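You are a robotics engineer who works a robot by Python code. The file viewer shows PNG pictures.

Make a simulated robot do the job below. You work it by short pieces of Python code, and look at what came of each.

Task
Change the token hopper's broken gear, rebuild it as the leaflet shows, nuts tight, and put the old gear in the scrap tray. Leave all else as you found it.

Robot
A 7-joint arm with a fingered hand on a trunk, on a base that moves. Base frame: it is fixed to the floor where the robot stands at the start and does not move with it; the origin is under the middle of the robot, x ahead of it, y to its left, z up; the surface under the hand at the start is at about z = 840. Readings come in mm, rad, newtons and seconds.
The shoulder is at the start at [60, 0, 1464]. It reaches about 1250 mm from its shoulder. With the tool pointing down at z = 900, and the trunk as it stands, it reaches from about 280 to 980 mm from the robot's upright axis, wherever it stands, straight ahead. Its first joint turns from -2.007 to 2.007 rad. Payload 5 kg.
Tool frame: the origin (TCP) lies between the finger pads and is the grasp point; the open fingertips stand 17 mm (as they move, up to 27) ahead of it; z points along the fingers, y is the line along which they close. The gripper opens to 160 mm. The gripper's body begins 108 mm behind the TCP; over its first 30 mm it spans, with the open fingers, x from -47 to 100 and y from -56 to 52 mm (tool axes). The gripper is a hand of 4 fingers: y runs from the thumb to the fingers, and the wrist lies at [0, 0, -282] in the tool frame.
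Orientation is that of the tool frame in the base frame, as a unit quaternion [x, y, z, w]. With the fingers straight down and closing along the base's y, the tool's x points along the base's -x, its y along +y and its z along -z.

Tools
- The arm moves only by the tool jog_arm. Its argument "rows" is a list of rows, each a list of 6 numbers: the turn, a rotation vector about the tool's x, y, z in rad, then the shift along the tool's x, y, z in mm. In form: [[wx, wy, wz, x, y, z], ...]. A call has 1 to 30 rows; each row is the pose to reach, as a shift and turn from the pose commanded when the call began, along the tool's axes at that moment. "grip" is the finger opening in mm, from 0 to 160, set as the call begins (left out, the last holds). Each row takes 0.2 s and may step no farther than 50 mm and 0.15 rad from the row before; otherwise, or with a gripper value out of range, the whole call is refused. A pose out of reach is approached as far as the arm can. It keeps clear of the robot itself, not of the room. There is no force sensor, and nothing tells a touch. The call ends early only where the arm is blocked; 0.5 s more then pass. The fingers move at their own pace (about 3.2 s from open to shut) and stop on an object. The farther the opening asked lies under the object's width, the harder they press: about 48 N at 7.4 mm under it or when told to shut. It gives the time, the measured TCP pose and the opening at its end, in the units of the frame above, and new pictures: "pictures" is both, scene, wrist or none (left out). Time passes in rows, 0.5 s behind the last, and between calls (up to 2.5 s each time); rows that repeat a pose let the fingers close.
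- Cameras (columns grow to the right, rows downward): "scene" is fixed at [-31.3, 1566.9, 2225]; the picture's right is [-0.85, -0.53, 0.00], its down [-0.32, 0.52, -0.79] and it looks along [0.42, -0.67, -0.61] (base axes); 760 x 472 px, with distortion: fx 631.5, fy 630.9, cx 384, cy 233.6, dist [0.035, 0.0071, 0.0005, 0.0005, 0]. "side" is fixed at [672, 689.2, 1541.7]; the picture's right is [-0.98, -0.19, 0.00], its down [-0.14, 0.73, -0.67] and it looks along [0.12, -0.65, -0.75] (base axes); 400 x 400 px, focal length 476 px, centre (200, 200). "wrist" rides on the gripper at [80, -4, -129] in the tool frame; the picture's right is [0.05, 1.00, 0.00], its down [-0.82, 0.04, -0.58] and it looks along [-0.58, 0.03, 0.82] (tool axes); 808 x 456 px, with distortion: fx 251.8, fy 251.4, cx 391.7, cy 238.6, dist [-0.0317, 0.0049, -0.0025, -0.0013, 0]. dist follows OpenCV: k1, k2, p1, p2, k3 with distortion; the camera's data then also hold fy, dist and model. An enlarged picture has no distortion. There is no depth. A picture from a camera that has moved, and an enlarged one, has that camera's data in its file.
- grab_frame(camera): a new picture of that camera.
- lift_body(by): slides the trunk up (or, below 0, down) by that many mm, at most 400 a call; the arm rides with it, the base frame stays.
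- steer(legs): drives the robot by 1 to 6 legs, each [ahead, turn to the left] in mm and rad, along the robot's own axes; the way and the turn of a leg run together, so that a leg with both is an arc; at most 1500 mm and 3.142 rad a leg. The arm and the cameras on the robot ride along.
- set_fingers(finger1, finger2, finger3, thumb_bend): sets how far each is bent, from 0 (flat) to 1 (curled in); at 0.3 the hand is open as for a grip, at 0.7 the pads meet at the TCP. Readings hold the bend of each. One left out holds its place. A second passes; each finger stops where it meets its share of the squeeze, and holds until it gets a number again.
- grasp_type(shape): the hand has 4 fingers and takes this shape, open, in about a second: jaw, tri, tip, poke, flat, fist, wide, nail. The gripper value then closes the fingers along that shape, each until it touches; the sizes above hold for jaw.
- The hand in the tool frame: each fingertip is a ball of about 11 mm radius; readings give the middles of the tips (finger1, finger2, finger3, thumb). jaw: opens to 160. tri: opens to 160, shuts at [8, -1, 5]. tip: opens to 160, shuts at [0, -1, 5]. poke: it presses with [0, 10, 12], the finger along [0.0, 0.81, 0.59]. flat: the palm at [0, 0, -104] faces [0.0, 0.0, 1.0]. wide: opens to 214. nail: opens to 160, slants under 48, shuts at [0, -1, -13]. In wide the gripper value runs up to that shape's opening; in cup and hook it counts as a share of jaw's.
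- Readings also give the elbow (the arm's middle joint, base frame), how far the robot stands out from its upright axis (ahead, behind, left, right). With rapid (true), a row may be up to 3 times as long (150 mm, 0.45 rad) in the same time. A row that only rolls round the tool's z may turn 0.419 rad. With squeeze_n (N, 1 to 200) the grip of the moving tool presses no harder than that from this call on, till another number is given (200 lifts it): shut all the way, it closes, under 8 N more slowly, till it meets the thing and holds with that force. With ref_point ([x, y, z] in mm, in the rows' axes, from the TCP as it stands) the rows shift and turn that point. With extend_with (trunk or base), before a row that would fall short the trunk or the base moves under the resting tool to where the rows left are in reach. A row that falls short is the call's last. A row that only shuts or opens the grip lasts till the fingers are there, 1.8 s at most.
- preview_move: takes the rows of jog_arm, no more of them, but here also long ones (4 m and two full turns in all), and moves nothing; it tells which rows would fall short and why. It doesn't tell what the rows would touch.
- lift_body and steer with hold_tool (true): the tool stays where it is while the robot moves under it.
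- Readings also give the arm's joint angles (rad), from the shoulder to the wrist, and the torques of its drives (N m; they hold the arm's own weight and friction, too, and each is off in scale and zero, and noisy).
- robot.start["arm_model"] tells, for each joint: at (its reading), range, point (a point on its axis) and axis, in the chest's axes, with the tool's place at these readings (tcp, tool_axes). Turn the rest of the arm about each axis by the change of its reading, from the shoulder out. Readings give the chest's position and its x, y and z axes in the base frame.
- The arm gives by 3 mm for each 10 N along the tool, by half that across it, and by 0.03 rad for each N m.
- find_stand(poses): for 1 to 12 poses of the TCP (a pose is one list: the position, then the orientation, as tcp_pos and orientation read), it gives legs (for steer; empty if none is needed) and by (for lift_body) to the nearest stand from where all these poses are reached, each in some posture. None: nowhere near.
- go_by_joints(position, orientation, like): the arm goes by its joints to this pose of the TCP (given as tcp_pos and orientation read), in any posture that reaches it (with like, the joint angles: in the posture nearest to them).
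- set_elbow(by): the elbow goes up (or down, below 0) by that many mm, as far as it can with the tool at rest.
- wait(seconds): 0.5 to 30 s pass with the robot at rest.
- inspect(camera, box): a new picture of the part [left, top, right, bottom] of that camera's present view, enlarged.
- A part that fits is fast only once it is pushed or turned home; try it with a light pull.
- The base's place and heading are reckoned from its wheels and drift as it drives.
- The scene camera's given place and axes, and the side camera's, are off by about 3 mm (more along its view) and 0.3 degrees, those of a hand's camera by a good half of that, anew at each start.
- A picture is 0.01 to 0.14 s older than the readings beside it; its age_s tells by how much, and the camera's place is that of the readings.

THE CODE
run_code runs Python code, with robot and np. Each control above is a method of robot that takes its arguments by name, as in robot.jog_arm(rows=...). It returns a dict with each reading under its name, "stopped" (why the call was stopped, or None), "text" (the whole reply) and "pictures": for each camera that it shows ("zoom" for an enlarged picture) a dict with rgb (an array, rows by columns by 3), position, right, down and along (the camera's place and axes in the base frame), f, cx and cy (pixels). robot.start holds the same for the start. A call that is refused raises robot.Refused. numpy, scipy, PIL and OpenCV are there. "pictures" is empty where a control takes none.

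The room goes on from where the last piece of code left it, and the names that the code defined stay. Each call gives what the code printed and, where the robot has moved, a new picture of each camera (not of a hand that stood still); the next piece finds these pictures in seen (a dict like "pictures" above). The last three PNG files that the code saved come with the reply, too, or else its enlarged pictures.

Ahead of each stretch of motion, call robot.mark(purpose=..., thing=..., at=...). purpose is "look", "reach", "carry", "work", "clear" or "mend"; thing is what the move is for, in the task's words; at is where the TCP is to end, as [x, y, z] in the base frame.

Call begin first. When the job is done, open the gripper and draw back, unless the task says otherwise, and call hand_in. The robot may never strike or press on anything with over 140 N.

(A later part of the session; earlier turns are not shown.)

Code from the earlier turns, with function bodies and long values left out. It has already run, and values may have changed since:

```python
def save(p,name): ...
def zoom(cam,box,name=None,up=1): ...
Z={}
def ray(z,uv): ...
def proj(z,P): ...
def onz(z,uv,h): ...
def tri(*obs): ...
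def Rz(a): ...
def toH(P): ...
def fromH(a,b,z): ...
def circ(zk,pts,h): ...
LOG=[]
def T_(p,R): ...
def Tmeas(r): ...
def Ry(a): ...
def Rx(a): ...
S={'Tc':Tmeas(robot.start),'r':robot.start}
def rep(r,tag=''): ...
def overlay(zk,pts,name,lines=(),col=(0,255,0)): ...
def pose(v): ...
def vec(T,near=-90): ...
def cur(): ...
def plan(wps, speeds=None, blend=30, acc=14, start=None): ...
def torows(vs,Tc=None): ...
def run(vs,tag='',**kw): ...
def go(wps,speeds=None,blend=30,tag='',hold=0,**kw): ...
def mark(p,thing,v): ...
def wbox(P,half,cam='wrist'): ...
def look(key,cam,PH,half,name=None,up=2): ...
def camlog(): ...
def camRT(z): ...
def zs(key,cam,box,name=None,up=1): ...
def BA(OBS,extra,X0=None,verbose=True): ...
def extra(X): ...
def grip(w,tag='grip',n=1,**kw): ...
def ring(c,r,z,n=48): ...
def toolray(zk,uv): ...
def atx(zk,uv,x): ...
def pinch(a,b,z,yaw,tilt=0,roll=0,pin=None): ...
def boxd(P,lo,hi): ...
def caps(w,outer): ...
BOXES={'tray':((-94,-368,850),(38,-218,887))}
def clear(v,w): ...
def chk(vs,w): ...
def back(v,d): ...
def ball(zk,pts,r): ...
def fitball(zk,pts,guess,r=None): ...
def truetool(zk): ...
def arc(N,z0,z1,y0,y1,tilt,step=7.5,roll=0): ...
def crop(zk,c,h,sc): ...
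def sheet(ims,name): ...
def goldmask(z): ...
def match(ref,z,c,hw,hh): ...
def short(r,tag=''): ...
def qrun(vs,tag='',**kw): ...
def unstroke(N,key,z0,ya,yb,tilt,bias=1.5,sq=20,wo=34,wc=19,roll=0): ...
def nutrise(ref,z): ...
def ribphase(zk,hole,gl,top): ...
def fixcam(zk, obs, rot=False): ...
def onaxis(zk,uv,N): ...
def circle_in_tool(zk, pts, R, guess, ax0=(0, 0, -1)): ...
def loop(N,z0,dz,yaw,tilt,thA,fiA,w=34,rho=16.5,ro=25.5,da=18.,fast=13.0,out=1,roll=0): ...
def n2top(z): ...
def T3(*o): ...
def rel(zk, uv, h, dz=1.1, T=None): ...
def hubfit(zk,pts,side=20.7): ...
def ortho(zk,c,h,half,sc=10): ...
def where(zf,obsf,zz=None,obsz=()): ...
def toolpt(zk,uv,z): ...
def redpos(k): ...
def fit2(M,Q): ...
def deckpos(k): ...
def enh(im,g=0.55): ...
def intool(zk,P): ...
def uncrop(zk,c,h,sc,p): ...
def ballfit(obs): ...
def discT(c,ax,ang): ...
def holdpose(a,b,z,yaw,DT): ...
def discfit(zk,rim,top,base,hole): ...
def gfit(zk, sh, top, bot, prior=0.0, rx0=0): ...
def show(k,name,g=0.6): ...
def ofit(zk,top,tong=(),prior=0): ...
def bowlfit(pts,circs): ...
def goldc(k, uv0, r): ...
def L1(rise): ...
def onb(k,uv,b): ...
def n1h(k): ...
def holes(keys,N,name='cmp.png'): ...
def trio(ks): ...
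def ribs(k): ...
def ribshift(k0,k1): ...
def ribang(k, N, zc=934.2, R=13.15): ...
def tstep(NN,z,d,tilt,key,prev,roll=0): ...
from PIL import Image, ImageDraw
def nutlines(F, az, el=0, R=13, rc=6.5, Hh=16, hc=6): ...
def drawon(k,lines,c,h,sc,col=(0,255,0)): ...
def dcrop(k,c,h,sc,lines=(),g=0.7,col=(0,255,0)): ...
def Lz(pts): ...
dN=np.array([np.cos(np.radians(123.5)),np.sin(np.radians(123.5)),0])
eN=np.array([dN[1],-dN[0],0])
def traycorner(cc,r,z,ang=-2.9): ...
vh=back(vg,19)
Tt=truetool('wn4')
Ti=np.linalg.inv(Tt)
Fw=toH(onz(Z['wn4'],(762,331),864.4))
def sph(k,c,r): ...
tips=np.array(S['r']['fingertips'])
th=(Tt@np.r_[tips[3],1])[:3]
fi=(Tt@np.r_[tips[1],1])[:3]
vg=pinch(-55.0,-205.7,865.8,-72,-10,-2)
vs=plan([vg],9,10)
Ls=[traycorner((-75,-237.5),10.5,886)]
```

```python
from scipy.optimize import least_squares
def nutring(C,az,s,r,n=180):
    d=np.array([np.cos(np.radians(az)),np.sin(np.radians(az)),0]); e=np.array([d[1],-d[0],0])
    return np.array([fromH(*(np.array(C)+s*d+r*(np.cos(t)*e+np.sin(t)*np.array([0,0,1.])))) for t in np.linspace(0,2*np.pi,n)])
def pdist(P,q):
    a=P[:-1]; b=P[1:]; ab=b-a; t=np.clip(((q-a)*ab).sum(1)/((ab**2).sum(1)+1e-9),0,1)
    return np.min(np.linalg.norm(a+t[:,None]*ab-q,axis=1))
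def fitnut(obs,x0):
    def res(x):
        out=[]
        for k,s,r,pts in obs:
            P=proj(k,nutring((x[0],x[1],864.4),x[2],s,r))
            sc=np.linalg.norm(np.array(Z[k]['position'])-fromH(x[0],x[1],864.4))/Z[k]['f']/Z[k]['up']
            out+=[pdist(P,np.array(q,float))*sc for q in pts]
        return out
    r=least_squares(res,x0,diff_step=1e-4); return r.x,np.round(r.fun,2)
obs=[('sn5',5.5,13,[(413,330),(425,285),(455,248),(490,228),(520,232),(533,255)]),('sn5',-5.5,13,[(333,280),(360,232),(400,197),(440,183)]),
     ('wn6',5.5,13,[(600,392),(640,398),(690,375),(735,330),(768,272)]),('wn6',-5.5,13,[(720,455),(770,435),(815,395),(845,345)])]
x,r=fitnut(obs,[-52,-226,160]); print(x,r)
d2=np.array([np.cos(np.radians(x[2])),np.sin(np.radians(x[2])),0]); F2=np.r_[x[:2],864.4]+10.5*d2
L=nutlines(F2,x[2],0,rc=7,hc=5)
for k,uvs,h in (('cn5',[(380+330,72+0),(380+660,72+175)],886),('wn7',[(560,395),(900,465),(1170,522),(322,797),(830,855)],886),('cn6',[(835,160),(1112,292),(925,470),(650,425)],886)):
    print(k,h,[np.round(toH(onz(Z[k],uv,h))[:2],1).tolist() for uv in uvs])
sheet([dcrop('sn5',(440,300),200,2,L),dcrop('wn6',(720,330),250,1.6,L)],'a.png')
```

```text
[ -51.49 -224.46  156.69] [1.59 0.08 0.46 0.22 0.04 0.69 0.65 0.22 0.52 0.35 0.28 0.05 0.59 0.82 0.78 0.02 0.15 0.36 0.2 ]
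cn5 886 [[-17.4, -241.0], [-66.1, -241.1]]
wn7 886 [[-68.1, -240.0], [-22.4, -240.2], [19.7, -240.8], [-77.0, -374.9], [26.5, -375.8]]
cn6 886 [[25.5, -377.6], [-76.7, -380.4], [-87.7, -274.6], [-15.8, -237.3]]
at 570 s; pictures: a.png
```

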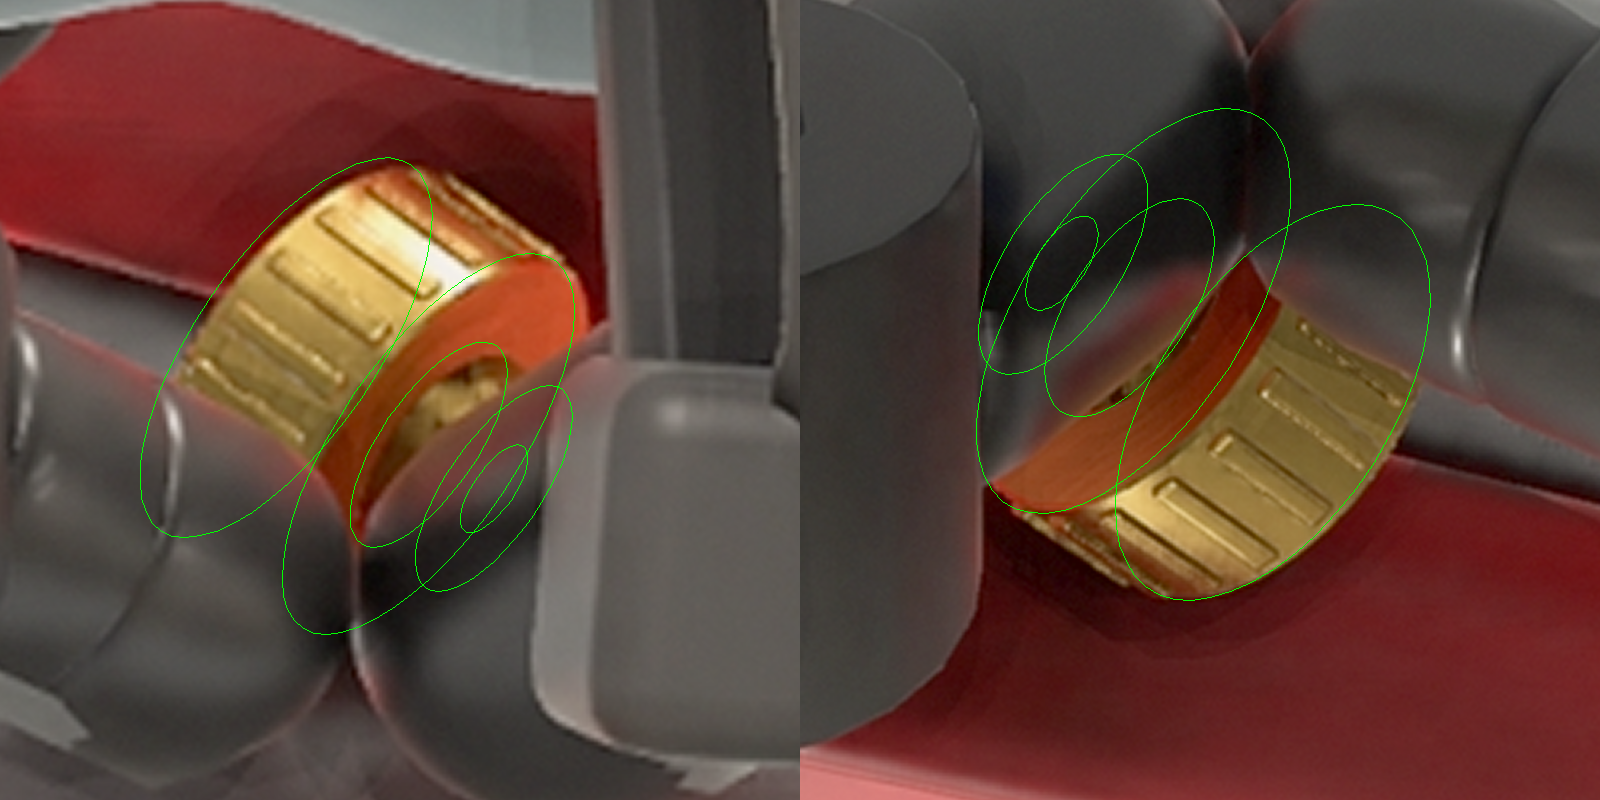

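```python
print([(k,Z[k].get('st')) for k in list(Z.keys())[-75:]])
print(type(LOG),len(LOG)); print(LOG[-1] if not isinstance(LOG[-1],dict) else list(LOG[-1].keys()))
```

```text
[('cb4b', 289), ('sb4b', 289), ('wb5e', 290), ('cb5', 290), ('sb5', 290), ('wb5', 290), ('wb5E', 290), ('cb5b', 290), ('wb6e', 291), ('wb6', 291), ('cb6b', 291), ('wb7e', 292), ('wb7', 292), ('cb7', 292), ('wn5', 336), ('cb8', 296), ('wn6', 336), ('cn6', 336), ('sn6', 298), ('wn7', 336), ('cn7', 299), ('sn7', 299), ('wn8', 300), ('wn8b', 300), ('cn8', 300), ('sn8', 300), ('wn9b', 301), ('cn9', 301), ('sn9', 301), ('wn10', 302), ('wn11', 303), ('cn11', 303), ('sn11', 303), ('wn12', 304), ('cn12', 304), ('cn13', 306), ('wn13', 306), ('wn14', 306), ('wn15', 310), ('wn16', 311), ('t0', 313), ('t1', 314), ('t2', 315), ('t3', 316), ('t4', 317), ('t4c', 317), ('t5o', 318), ('t5', 319), ('t6', 320), ('t7', 321), ('t8', 322), ('t9', 323), ('t10', 324), ('t11', 326), ('t12', 327), ('t13', 328), ('cn20', 329), ('wm1', 330), ('cn21', 330), ('wm2', 331), ('cm2', 331), ('wm3', 332), ('cm3', 332), ('wm4', 333), ('sm5', 333), ('cm5', 333), ('wm5', 333), ('sn1', 333), ('sn2', 333), ('sn3', 333), ('cn3', 333), ('sn4', 334), ('cn4', 334), ('sn5', 336), ('cn5', 336)]
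<class 'list'> 236
['tag', 'Tc', 'Tm', 'r']
at 570 s; pictures: none, as the robot has not moved
```

```python
for i in list(range(194,208))+list(range(228,236)):
    e=LOG[i]; r=e['r']
    print(i,e['tag'],r['time_s'],np.round(vec(e['Tc'],np.zeros(6)),1) if 1 else '', 'dz',round(e['Tm'][2,3]-e['Tc'][2,3],1),'w',r['gripper_width'],np.round(r['fingertips'],1).tolist())
def small(k,w=808):
    z=Z[k]; a=(255*(np.asarray(z['rgb'])/255.)**0.6).astype('uint8'); im=Image.fromarray(a); im=im.resize((w,int(w*im.height/im.width))); ImageDraw.Draw(im).text((5,5),k,fill=(0,255,0)); return im
def grid(ks,name,w=808,n=2):
    ims=[small(k,w) for k in ks]; h=max(i.height for i in ims); G=Image.new('RGB',(w*n,h*((len(ims)+n-1)//n)))
    for j,i in enumerate(ims): G.paste(i,(w*(j%n),h*(j//n)))
    G.save(name)
grid(['wm2','cm2','wm3','cm3'],'a.png'); grid(['wn8','wn9b','sn6','sn7'],'b.png')
```

```text
194 tip 473.6 [   0.2   -1.8 1050.5  -89.8  -89.8  -89.8  -89.8  -89.8  -89.8    0.     0.5] dz 0.4 w 159.0 [[29.8, 122.9, -13.5], [0.4, 91.0, 5.4], [-29.9, 122.5, -12.4], [0.4, -93.1, 4.0]]
195 n1-hover 477.3 [ 106.3 -499.   881.3  -70.   -70.   -70.   -70.   -70.   -70.    -6.    -3. ] dz 0.3 w 37.6 [[29.5, 123.9, -15.0], [0.4, 28.6, 7.7], [-30.3, 125.3, -14.0], [0.4, -32.5, 4.6]]
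196 n1-down 478.4 [ 107.  -498.4  867.2  -70.   -70.   -70.   -70.   -70.   -70.    -6.    -3. ] dz 5.5 w 38.1 [[29.5, 123.9, -15.0], [0.4, 28.6, 7.7], [-30.3, 125.3, -14.0], [-0.6, -31.3, 4.0]]
197 n1-pinch 480.5 [ 107.  -498.4  867.2  -70.   -70.   -70.   -70.   -70.   -70.    -6.    -3. ] dz 5.0 w 22.4 [[30.2, 102.3, 2.4], [0.4, 17.6, 6.4], [-29.5, 103.8, 1.0], [0.4, -23.8, 3.4]]
198 n1-lift 481.5 [ 107.  -498.4  897.2  -70.   -70.   -70.   -70.   -70.   -70.    -6.    -3. ] dz 0.2 w 22.4 [[30.0, 94.2, 4.0], [0.4, 17.6, 6.4], [-29.7, 95.8, 4.1], [0.4, -23.8, 3.4]]
199 n1-carry 487.2 [  3.3  93.  963.2 -77.  -77.  -77.  -77.  -77.  -77.   -6.   -3. ] dz 1.4 w 21.9 [[30.0, 94.2, 4.0], [0.4, 17.6, 6.4], [-29.7, 95.8, 4.1], [0.4, -23.8, 3.4]]
200 n1-near 488.1 [  3.4  91.  957.7 -77.  -77.  -77.  -77.  -77.  -77.   -6.   -3. ] dz 1.8 w 21.9 [[30.0, 94.2, 4.0], [0.4, 17.6, 6.4], [-29.7, 95.8, 4.1], [0.4, -23.8, 3.4]]
201 n1-enter 489.0 [  3.4  91.  952.2 -77.  -77.  -77.  -77.  -77.  -77.   -6.   -3. ] dz 1.6 w 21.9 [[30.0, 94.2, 4.0], [0.4, 17.6, 6.4], [-29.7, 95.8, 4.1], [0.4, -23.8, 3.4]]
202 n1-thread 490.1 [  3.4  91.  943.2 -77.  -77.  -77.  -77.  -77.  -77.   -6.   -3. ] dz 1.8 w 21.9 [[30.0, 94.2, 4.0], [0.4, 17.6, 6.4], [-29.7, 95.8, 4.1], [0.4, -23.8, 3.4]]
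203 n1-catch 491.3 [  3.2  90.5 942.8 -99.  -99.  -99.  -99.  -99.  -99.   -6.   -3. ] dz 3.4 w 21.9 [[30.0, 94.2, 4.0], [0.4, 17.6, 6.4], [-29.7, 95.8, 4.1], [0.4, -23.8, 3.4]]
204 n1-lean 493.3 [  2.9 118.5 946.6 -90.  -90.  -90.  -90.  -90.  -90.  -30.   -1. ] dz 2.1 w 34.7 [[29.8, 124.6, -14.4], [-0.5, 26.9, 6.2], [-30.2, 120.5, -10.3], [-0.2, -28.6, 3.7]]
205 n1-loop1 498.8 [  2.9 118.5 946.3 -90.  -90.  -90.  -90.  -90.  -90.  -30.   -1. ] dz 2.3 w 32.8 [[29.8, 124.7, -15.3], [-0.5, 26.9, 6.2], [-30.4, 125.4, -14.7], [-0.1, -27.2, 3.2]]
206 n1-loop 504.3 [  2.9 118.5 945.7 -90.  -90.  -90.  -90.  -90.  -90.  -30.   -1. ] dz 1.4 w 33.6 [[29.8, 124.7, -15.3], [-0.5, 26.9, 6.2], [-30.4, 125.4, -14.7], [-0.1, -27.2, 3.2]]
207 n1-loop 509.8 [  2.9 118.5 945.3 -90.  -90.  -90.  -90.  -90.  -90.  -30.   -1. ] dz 0.4 w 32.9 [[29.8, 124.7, -15.3], [-0.5, 26.9, 6.2], [-30.4, 125.4, -14.7], [-0.1, -27.2, 3.2]]
228 n1-clear 552.9 [ -5.2 116.4 985.2 -72.6 -72.6 -72.6 -72.6 -72.6 -72.6 -28.5   0. ] dz 1.9 w 36.9 [[30.2, 123.8, -15.2], [-0.6, 27.9, 5.8], [-30.4, 122.2, -11.6], [0.0, -31.1, 3.1]]
229 n2-hover 557.3 [ -14.3 -500.1  883.3  -76.   -76.   -76.   -76.   -76.   -76.    29.     0. ] dz 2.0 w 36.9 [[30.2, 123.8, -15.2], [-0.6, 27.9, 5.8], [-30.4, 122.2, -11.6], [0.0, -31.1, 3.1]]
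230 n2-down 558.4 [ -13.5 -499.9  869.9  -76.   -76.   -76.   -76.   -76.   -76.    29.     0. ] dz 1.2 w 36.9 [[30.2, 123.8, -15.2], [-0.6, 27.9, 5.8], [-30.4, 122.2, -11.6], [0.0, -31.1, 3.1]]
231 n2-pick 561.1 [ -13.2 -499.9  898.9  -76.   -76.   -76.   -76.   -76.   -76.    29.     0. ] dz 1.7 w 22.3 [[30.4, 95.7, 4.0], [-0.1, 21.3, 5.9], [-29.7, 101.7, 2.3], [0.3, -20.9, 2.9]]
232 n2-carry 564.8 [  0.9 -93.7 962.6 -76.  -76.  -76.  -76.  -76.  -76.   29.    0. ] dz 1.7 w 11.0 [[29.5, 96.9, 4.0], [-0.6, 6.4, 1.2], [-29.2, 97.4, 2.7], [-0.5, -13.1, 2.0]]
233 over nut 567.3 [ -57.8 -201.6  888.8  -72.   -72.   -72.   -72.   -72.   -72.   -10.    -3.5] dz 1.3 w 36.9 [[30.1, 124.1, -14.4], [-0.4, 29.5, 6.0], [-30.1, 124.0, -14.9], [0.4, -31.8, 4.0]]
234 down 568.4 [ -55.4 -205.1  869.9  -72.   -72.   -72.   -72.   -72.   -72.   -10.    -2. ] dz 2.3 w 36.9 [[30.1, 124.1, -14.4], [-0.4, 29.5, 6.0], [-30.1, 124.0, -14.9], [0.4, -31.8, 4.0]]
235 pinch 570.3 [ -55.4 -205.1  869.9  -72.   -72.   -72.   -72.   -72.   -72.   -10.    -2. ] dz 2.3 w 10.3 [[30.3, 105.0, 0.7], [0.2, 8.8, 3.2], [-29.5, 102.2, 0.7], [-0.1, -14.0, 2.8]]
at 570 s; pictures: a.png, b.png
```

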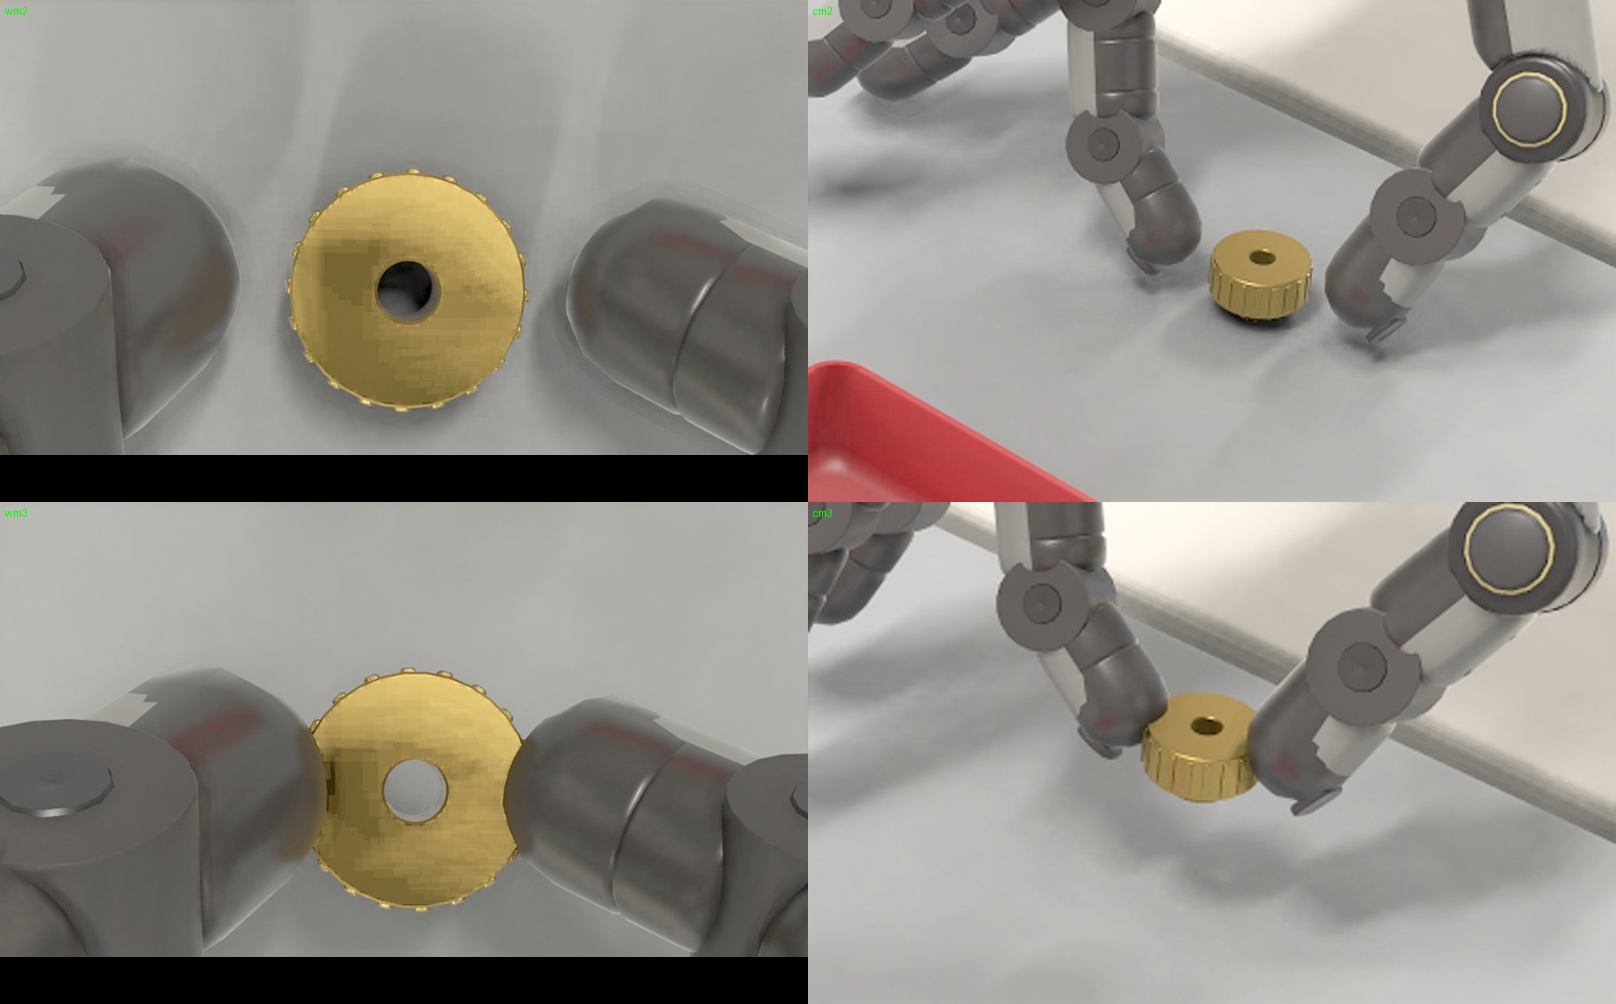

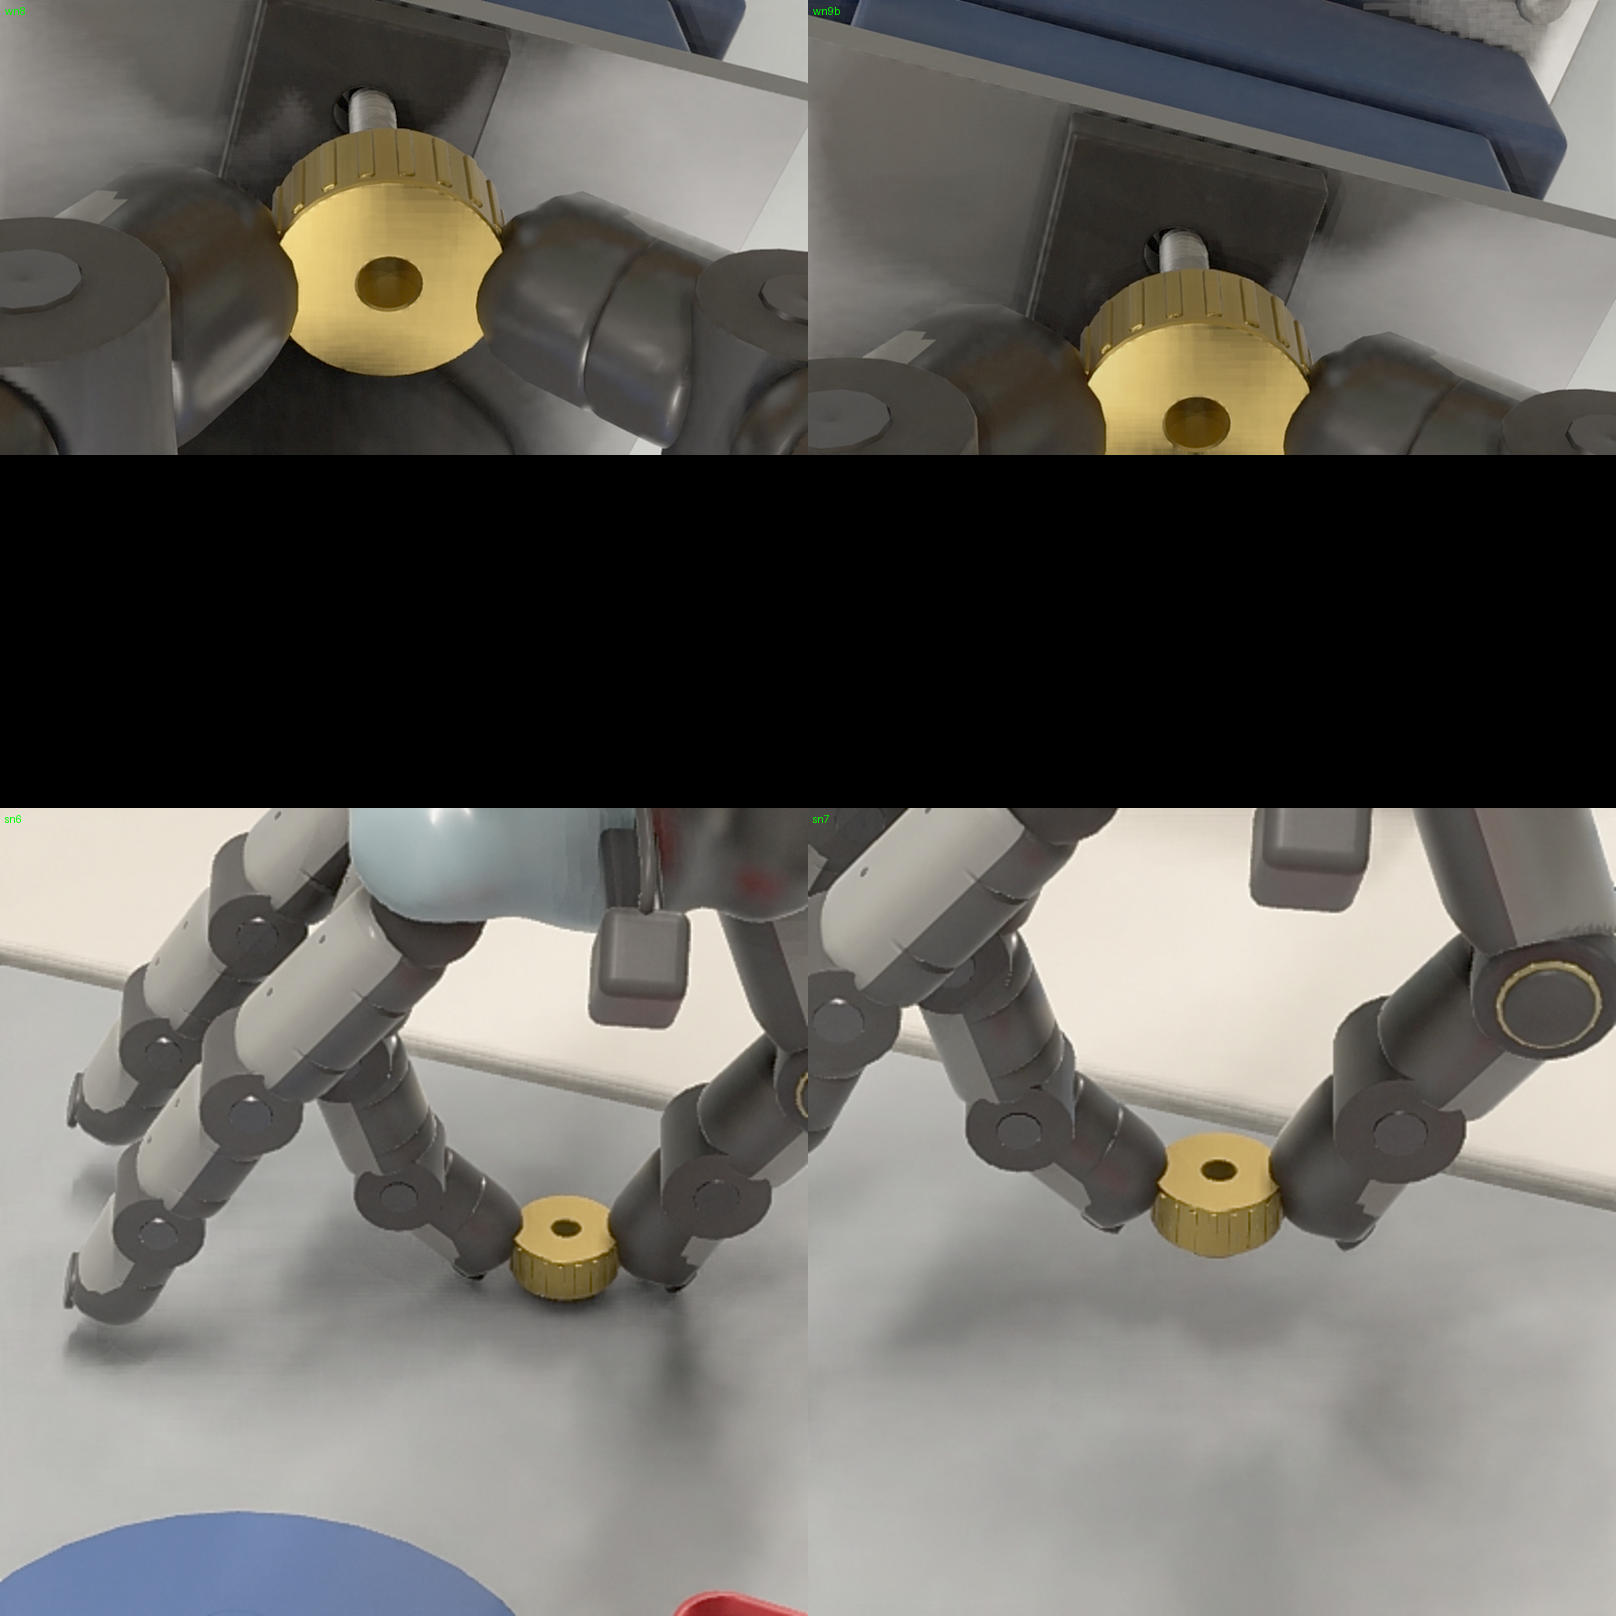

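```python
BOXES['trayN']=((-87,-245,850),(32,-240.3,886)); BOXES['trayL']=((-88,-380,850),(-82,-240.3,886)); BOXES['trayR']=((25,-380,850),(32,-240.3,886)); BOXES['trayF']=((-88,-381,850),(32,-374,886))
FP=np.array([-0.4,29.5,6.0])
w1=pinch(-56.8,-199.5,869,-72,-10,-2); w2=pinch(-60,-205,890,-80,-9,-1)
vh=pinch(-35.5,-226.5,895,-94,-8,0,pin=FP)
vs=plan([w1,w2,vh],[7,16,16],8); chk(vs,38); print(np.round(vs,1))
mark('mend','dropped nut',vh)
run(vs,'off nut',grip=38,squeeze_n=48)
look('sp1','side',(-55,-220,872),28,None,2); look('cp1','scene',(-55,-220,872),16,None,2)
zs('wp1','wrist',[320,150,520,262],None,2); show('wp1','b.png')
sheet([dcrop('sp1',(400,400),400,1),dcrop('cp1',(780,472),400,1)],'a.png')
```

```text
10 rows; clearance bowl,deck,orange,rib,leaflet,table,boxes [45.5 15.6 44.  46.2 98.2  3.5 -0.1] [4 0 0 0 0 0 6]
[[ -57.1 -199.8  873.7  -72.4  -10.    -2. ]
 [ -58.2 -200.7  880.4  -74.7   -9.7   -1.7]
 [ -59.2 -202.5  887.   -77.3   -9.3   -1.3]
 [ -60.1 -204.4  893.1  -79.8   -9.    -1. ]
 [ -61.  -207.6  895.3  -82.4   -8.8   -0.8]
 [ -61.8 -211.   896.5  -85.    -8.6   -0.6]
 [ -62.7 -214.5  897.8  -87.5   -8.5   -0.5]
 [ -63.5 -217.9  899.   -90.1   -8.3   -0.3]
 [ -64.4 -221.4  900.2  -92.6   -8.1   -0.1]
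 [ -64.8 -223.2  900.9  -94.    -8.     0. ]]
[off nut] t=572.8 H=[ -63.86 -222.77  902.3 ] dpH=[0.98 0.44 1.41] drH(mrad)=[-3.   -1.1  -0.14] w=37.3 stop=None
    tips [[30.6, 124.1, -14.1], [0.3, 29.6, 5.5], [-29.6, 124.3, -14.6], [0.0, -31.5, 3.7]] 
    q [-0.396, 1.147, -0.209, 2.101, 1.916, 0.075, -1.367] tau [2.73, -38.29, -6.48, 0.0, 0.48, -0.41, 0.8] chest z 1467.6
at 573 s; pictures: scene, wrist, side, b.png, a.png
```

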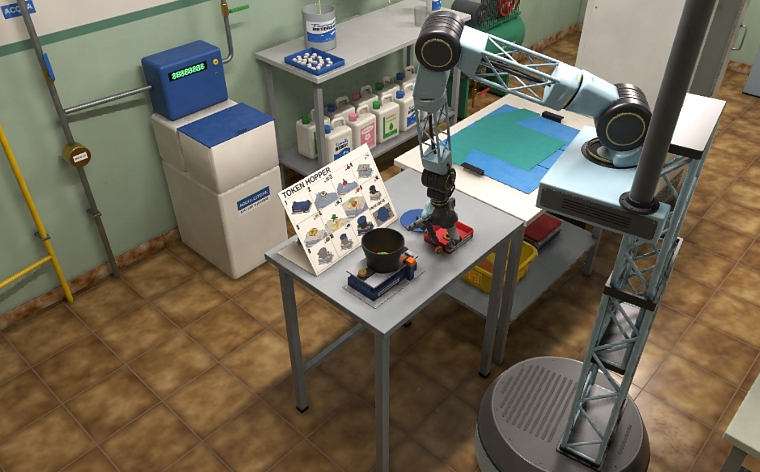

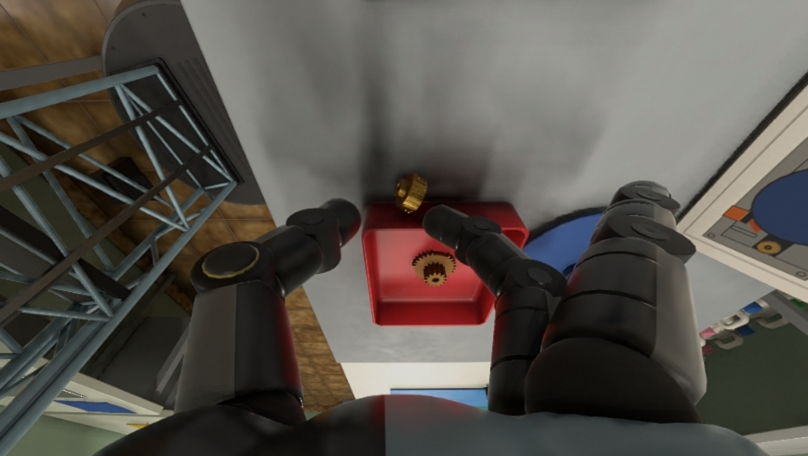

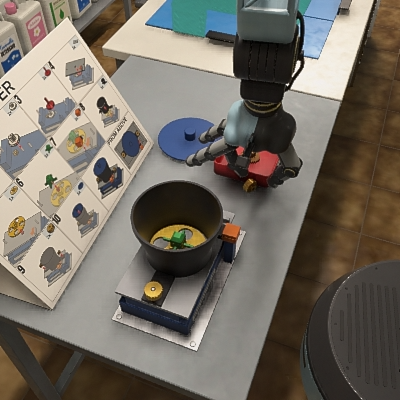

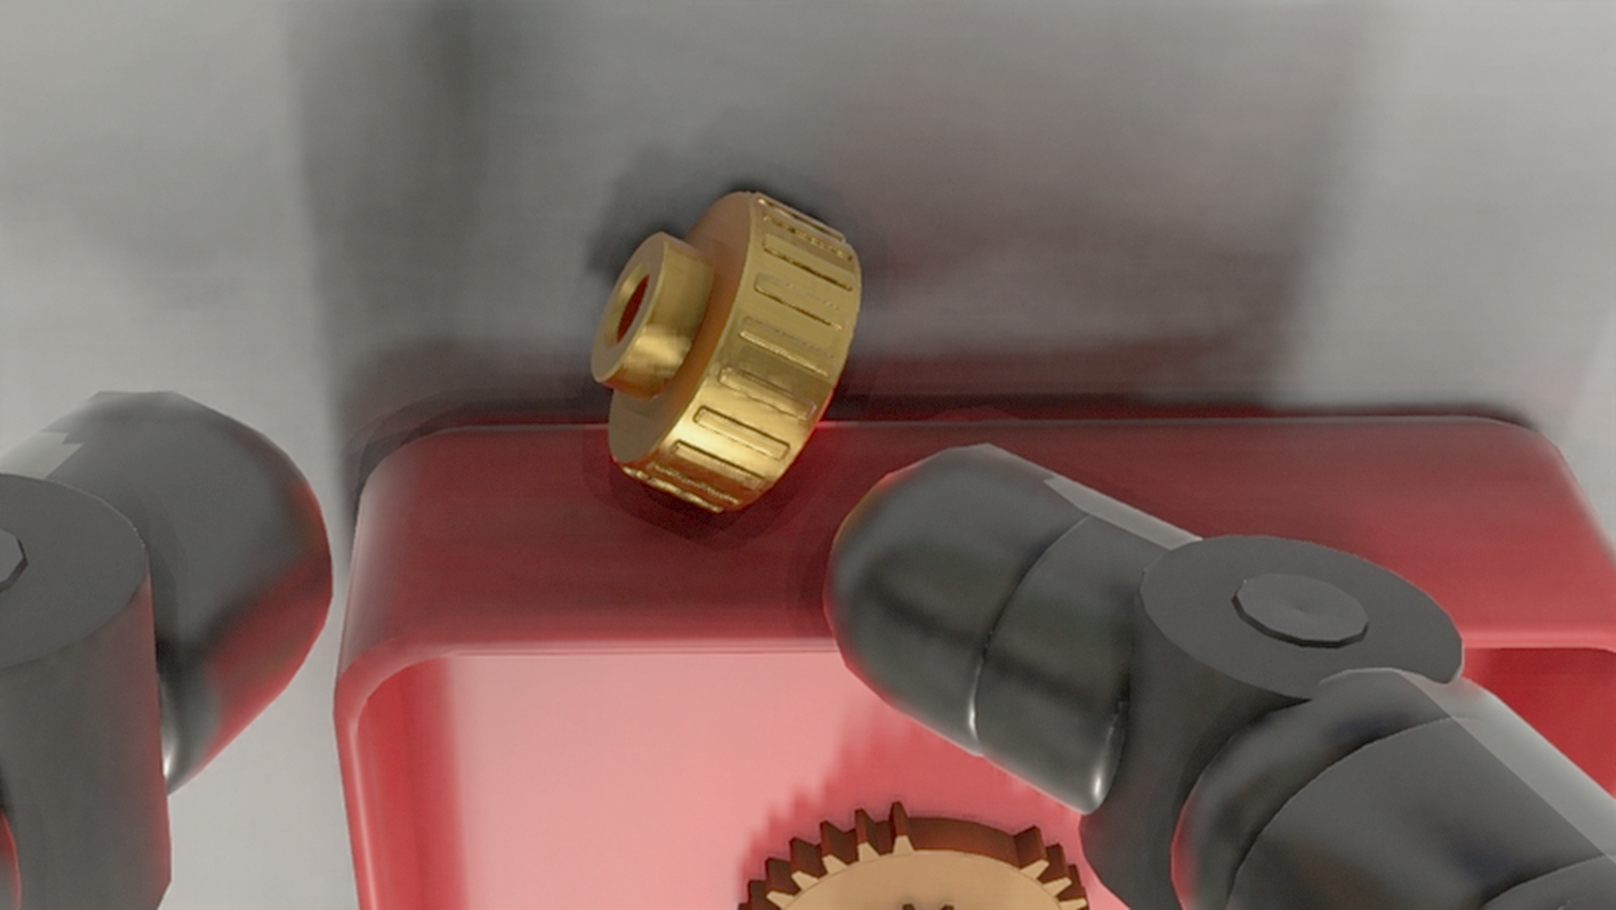

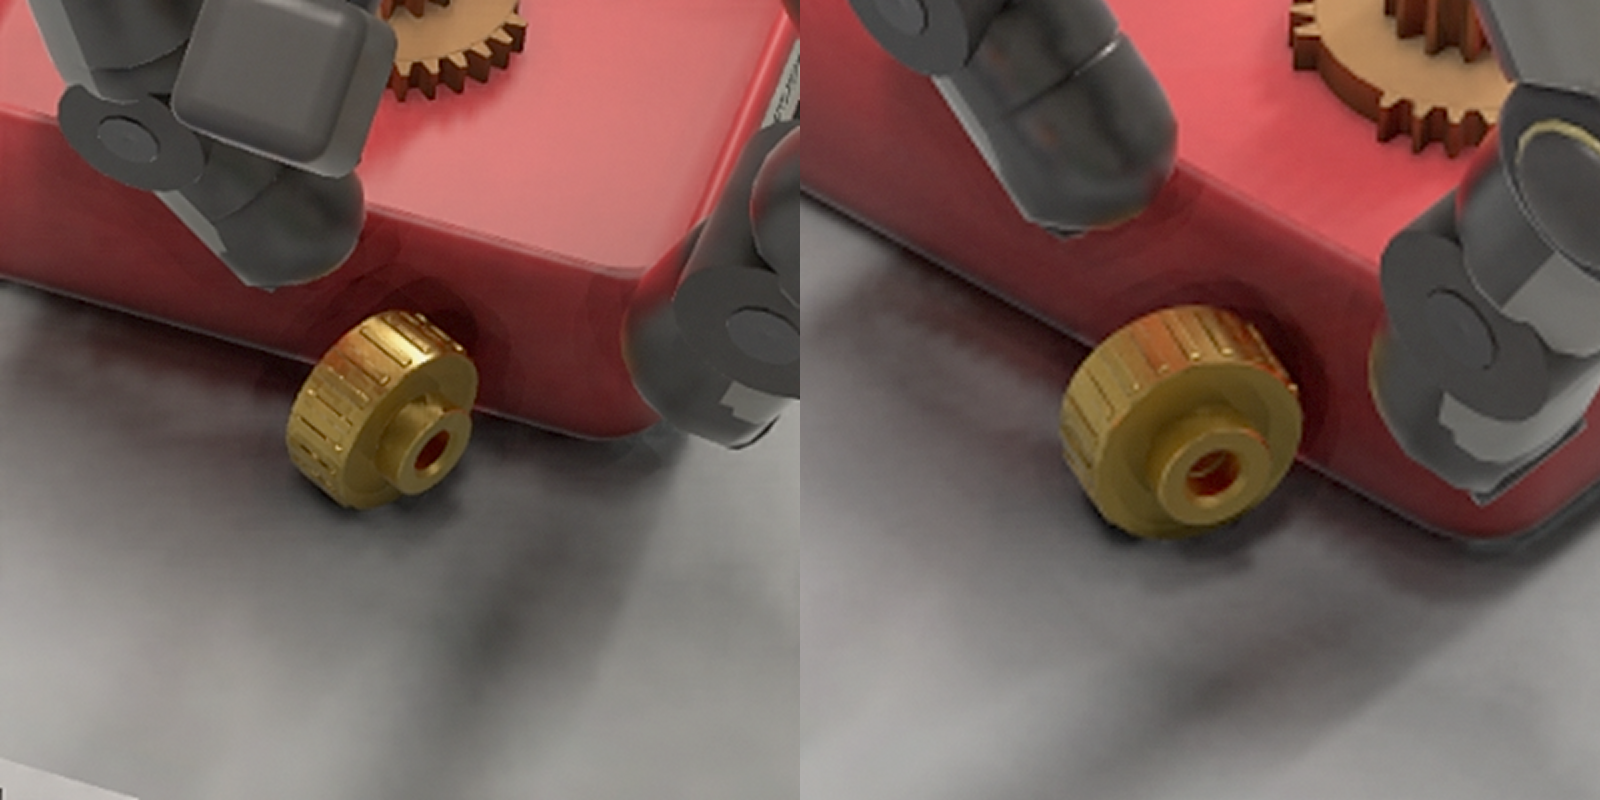

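```python
obsW=[('wp1',5.5,13,[(610,440),(640,457),(690,400),(735,305),(752,215),(735,193)]),('wp1',-5.5,13,[(735,508),(790,462),(835,385),(860,295)]),('wp1',10.5,7,[(592,365),(620,275),(660,233),(660,280),(635,345)])]
obsS=[('sp1',5.5,13,[(342,465),(360,415),(400,368),(450,345),(478,385)]),('sp1',-5.5,13,[(287,440),(300,390),(335,345),(385,312)]),('sp1',10.5,7,[(397,475),(415,435),(455,409),(470,430),(445,478)])]
xw,r=fitnut(obsW,[-51,-224,157]); print(xw,r)
xs,r=fitnut(obsS,[-51,-224,157]); print(xs,r)
print('collar', T3(('sp1',(433,452)),('cp1',(380+413,72+472))), toH(onz(Z['wp1'],(629,310),864.4)))
for k,uvs in (('wp1',[(480,641),(800,640),(1550,635)]),('sp1',[(380,213),(500,243),(600,267),(20,118)])):
    print(k,[np.round(toH(onz(Z[k],uv,886))[:2],1).tolist() for uv in uvs])
Tt=truetool('wp1'); tips=np.array(S['r']['fingertips'])
th=(Tt@np.r_[tips[3],1])[:3]; fi=(Tt@np.r_[tips[1],1])[:3]; print(toH(Tt[:3,3]),toH(th),toH(fi))
d2=np.array([np.cos(np.radians(xs[2])),np.sin(np.radians(xs[2])),0]); F2=np.r_[xs[:2],864.4]+10.5*d2
Ls=lambda k:[sph(k,th,13),sph(k,fi,10)]+nutlines(F2,xs[2],0,rc=7,hc=5)
sheet([dcrop('sp1',(400,400),400,1,Ls('sp1')),dcrop('cp1',(780,472),400,1,Ls('cp1'))],'a.png')
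```

```text
[ -50.71 -224.53  152.13] [0.13 0.28 0.   0.1  0.06 0.36 0.33 0.34 0.16 0.18 0.18 0.05 0.14 0.11 0.32]
[ -51.61 -225.11  150.36] [0.11 0.52 0.84 0.68 0.19 0.17 0.38 0.6  0.7  0.05 0.15 0.21 0.25 0.52]
collar (array([ -60.7, -219.2,  864.9]), np.float64(0.2)) [ -59.77 -220.    864.4 ]
wp1 [[-73.0, -239.5], [-45.3, -239.8], [19.3, -240.2]]
sp1 [[-45.0, -239.4], [-61.9, -239.8], [-75.8, -240.4], [6.8, -238.9]]
[ -64.14 -222.57  902.09] [ -95.59 -220.95  898.29] [ -34.62 -225.06  896.72]
at 573 s; pictures: a.png
```

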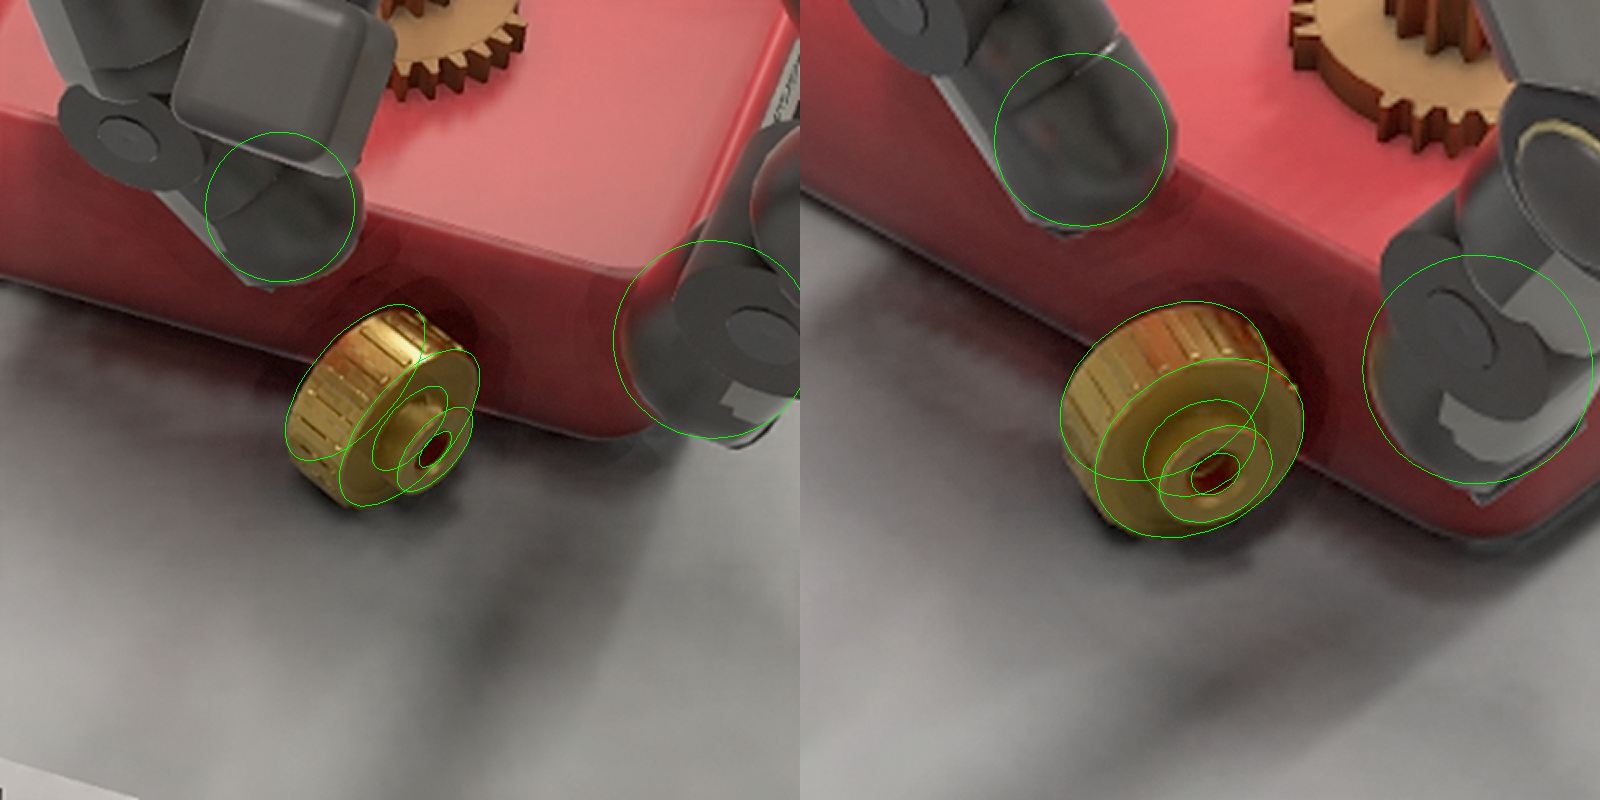

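```python
d3=np.array([np.cos(np.radians(152)),np.sin(np.radians(152)),0])
B0=np.array([-36.6,-229.5,882.6])
pts=[np.array([-35.9,-228,890]),np.array([-36.2,-229.2,884.5]),B0+1.0*d3]+[B0+s*d3+[0,0,dz] for s,dz in ((4.5,0.2),(8.5,0.7),(12.5,1.2),(16,1.4),(18,1.4))]
vs=[pinch(*p,-94,-8,0,pin=FP) for p in pts]
chk(vs,38)
mark('mend','dropped nut',vs[-1])
run(vs,'tip over')
look('sp2','side',(-68,-215,865),24,None,2); look('cp2','scene',(-68,-215,865),16,None,2)
zs('wp2','wrist',[300,140,500,252],None,2); show('wp2','b.png')
sheet([dcrop('sp2',(400,400),400,1),dcrop('cp2',(760,472),400,1)],'a.png')
```

```text
8 rows; clearance bowl,deck,orange,rib,leaflet,table,boxes [ 50.1  69.   66.7  69.  107.1  16.4  -3.6] [0 7 7 3 1 2 1]
[tip over] t=574.8 H=[ -81.48 -216.24  891.3 ] dpH=[0.35 1.52 1.41] drH(mrad)=[-3.   -1.1  -0.14] w=37.8 stop=None
    tips [[30.6, 124.1, -14.1], [0.3, 29.6, 5.5], [-29.6, 124.3, -14.6], [0.0, -31.5, 3.7]] 
    q [-0.483, 1.178, -0.267, 2.122, 2.018, 0.145, -1.407] tau [2.49, -37.72, -7.73, 0.6, 0.39, -0.45, 0.81] chest z 1465.0
at 575 s; pictures: scene, wrist, side, b.png, a.png
```

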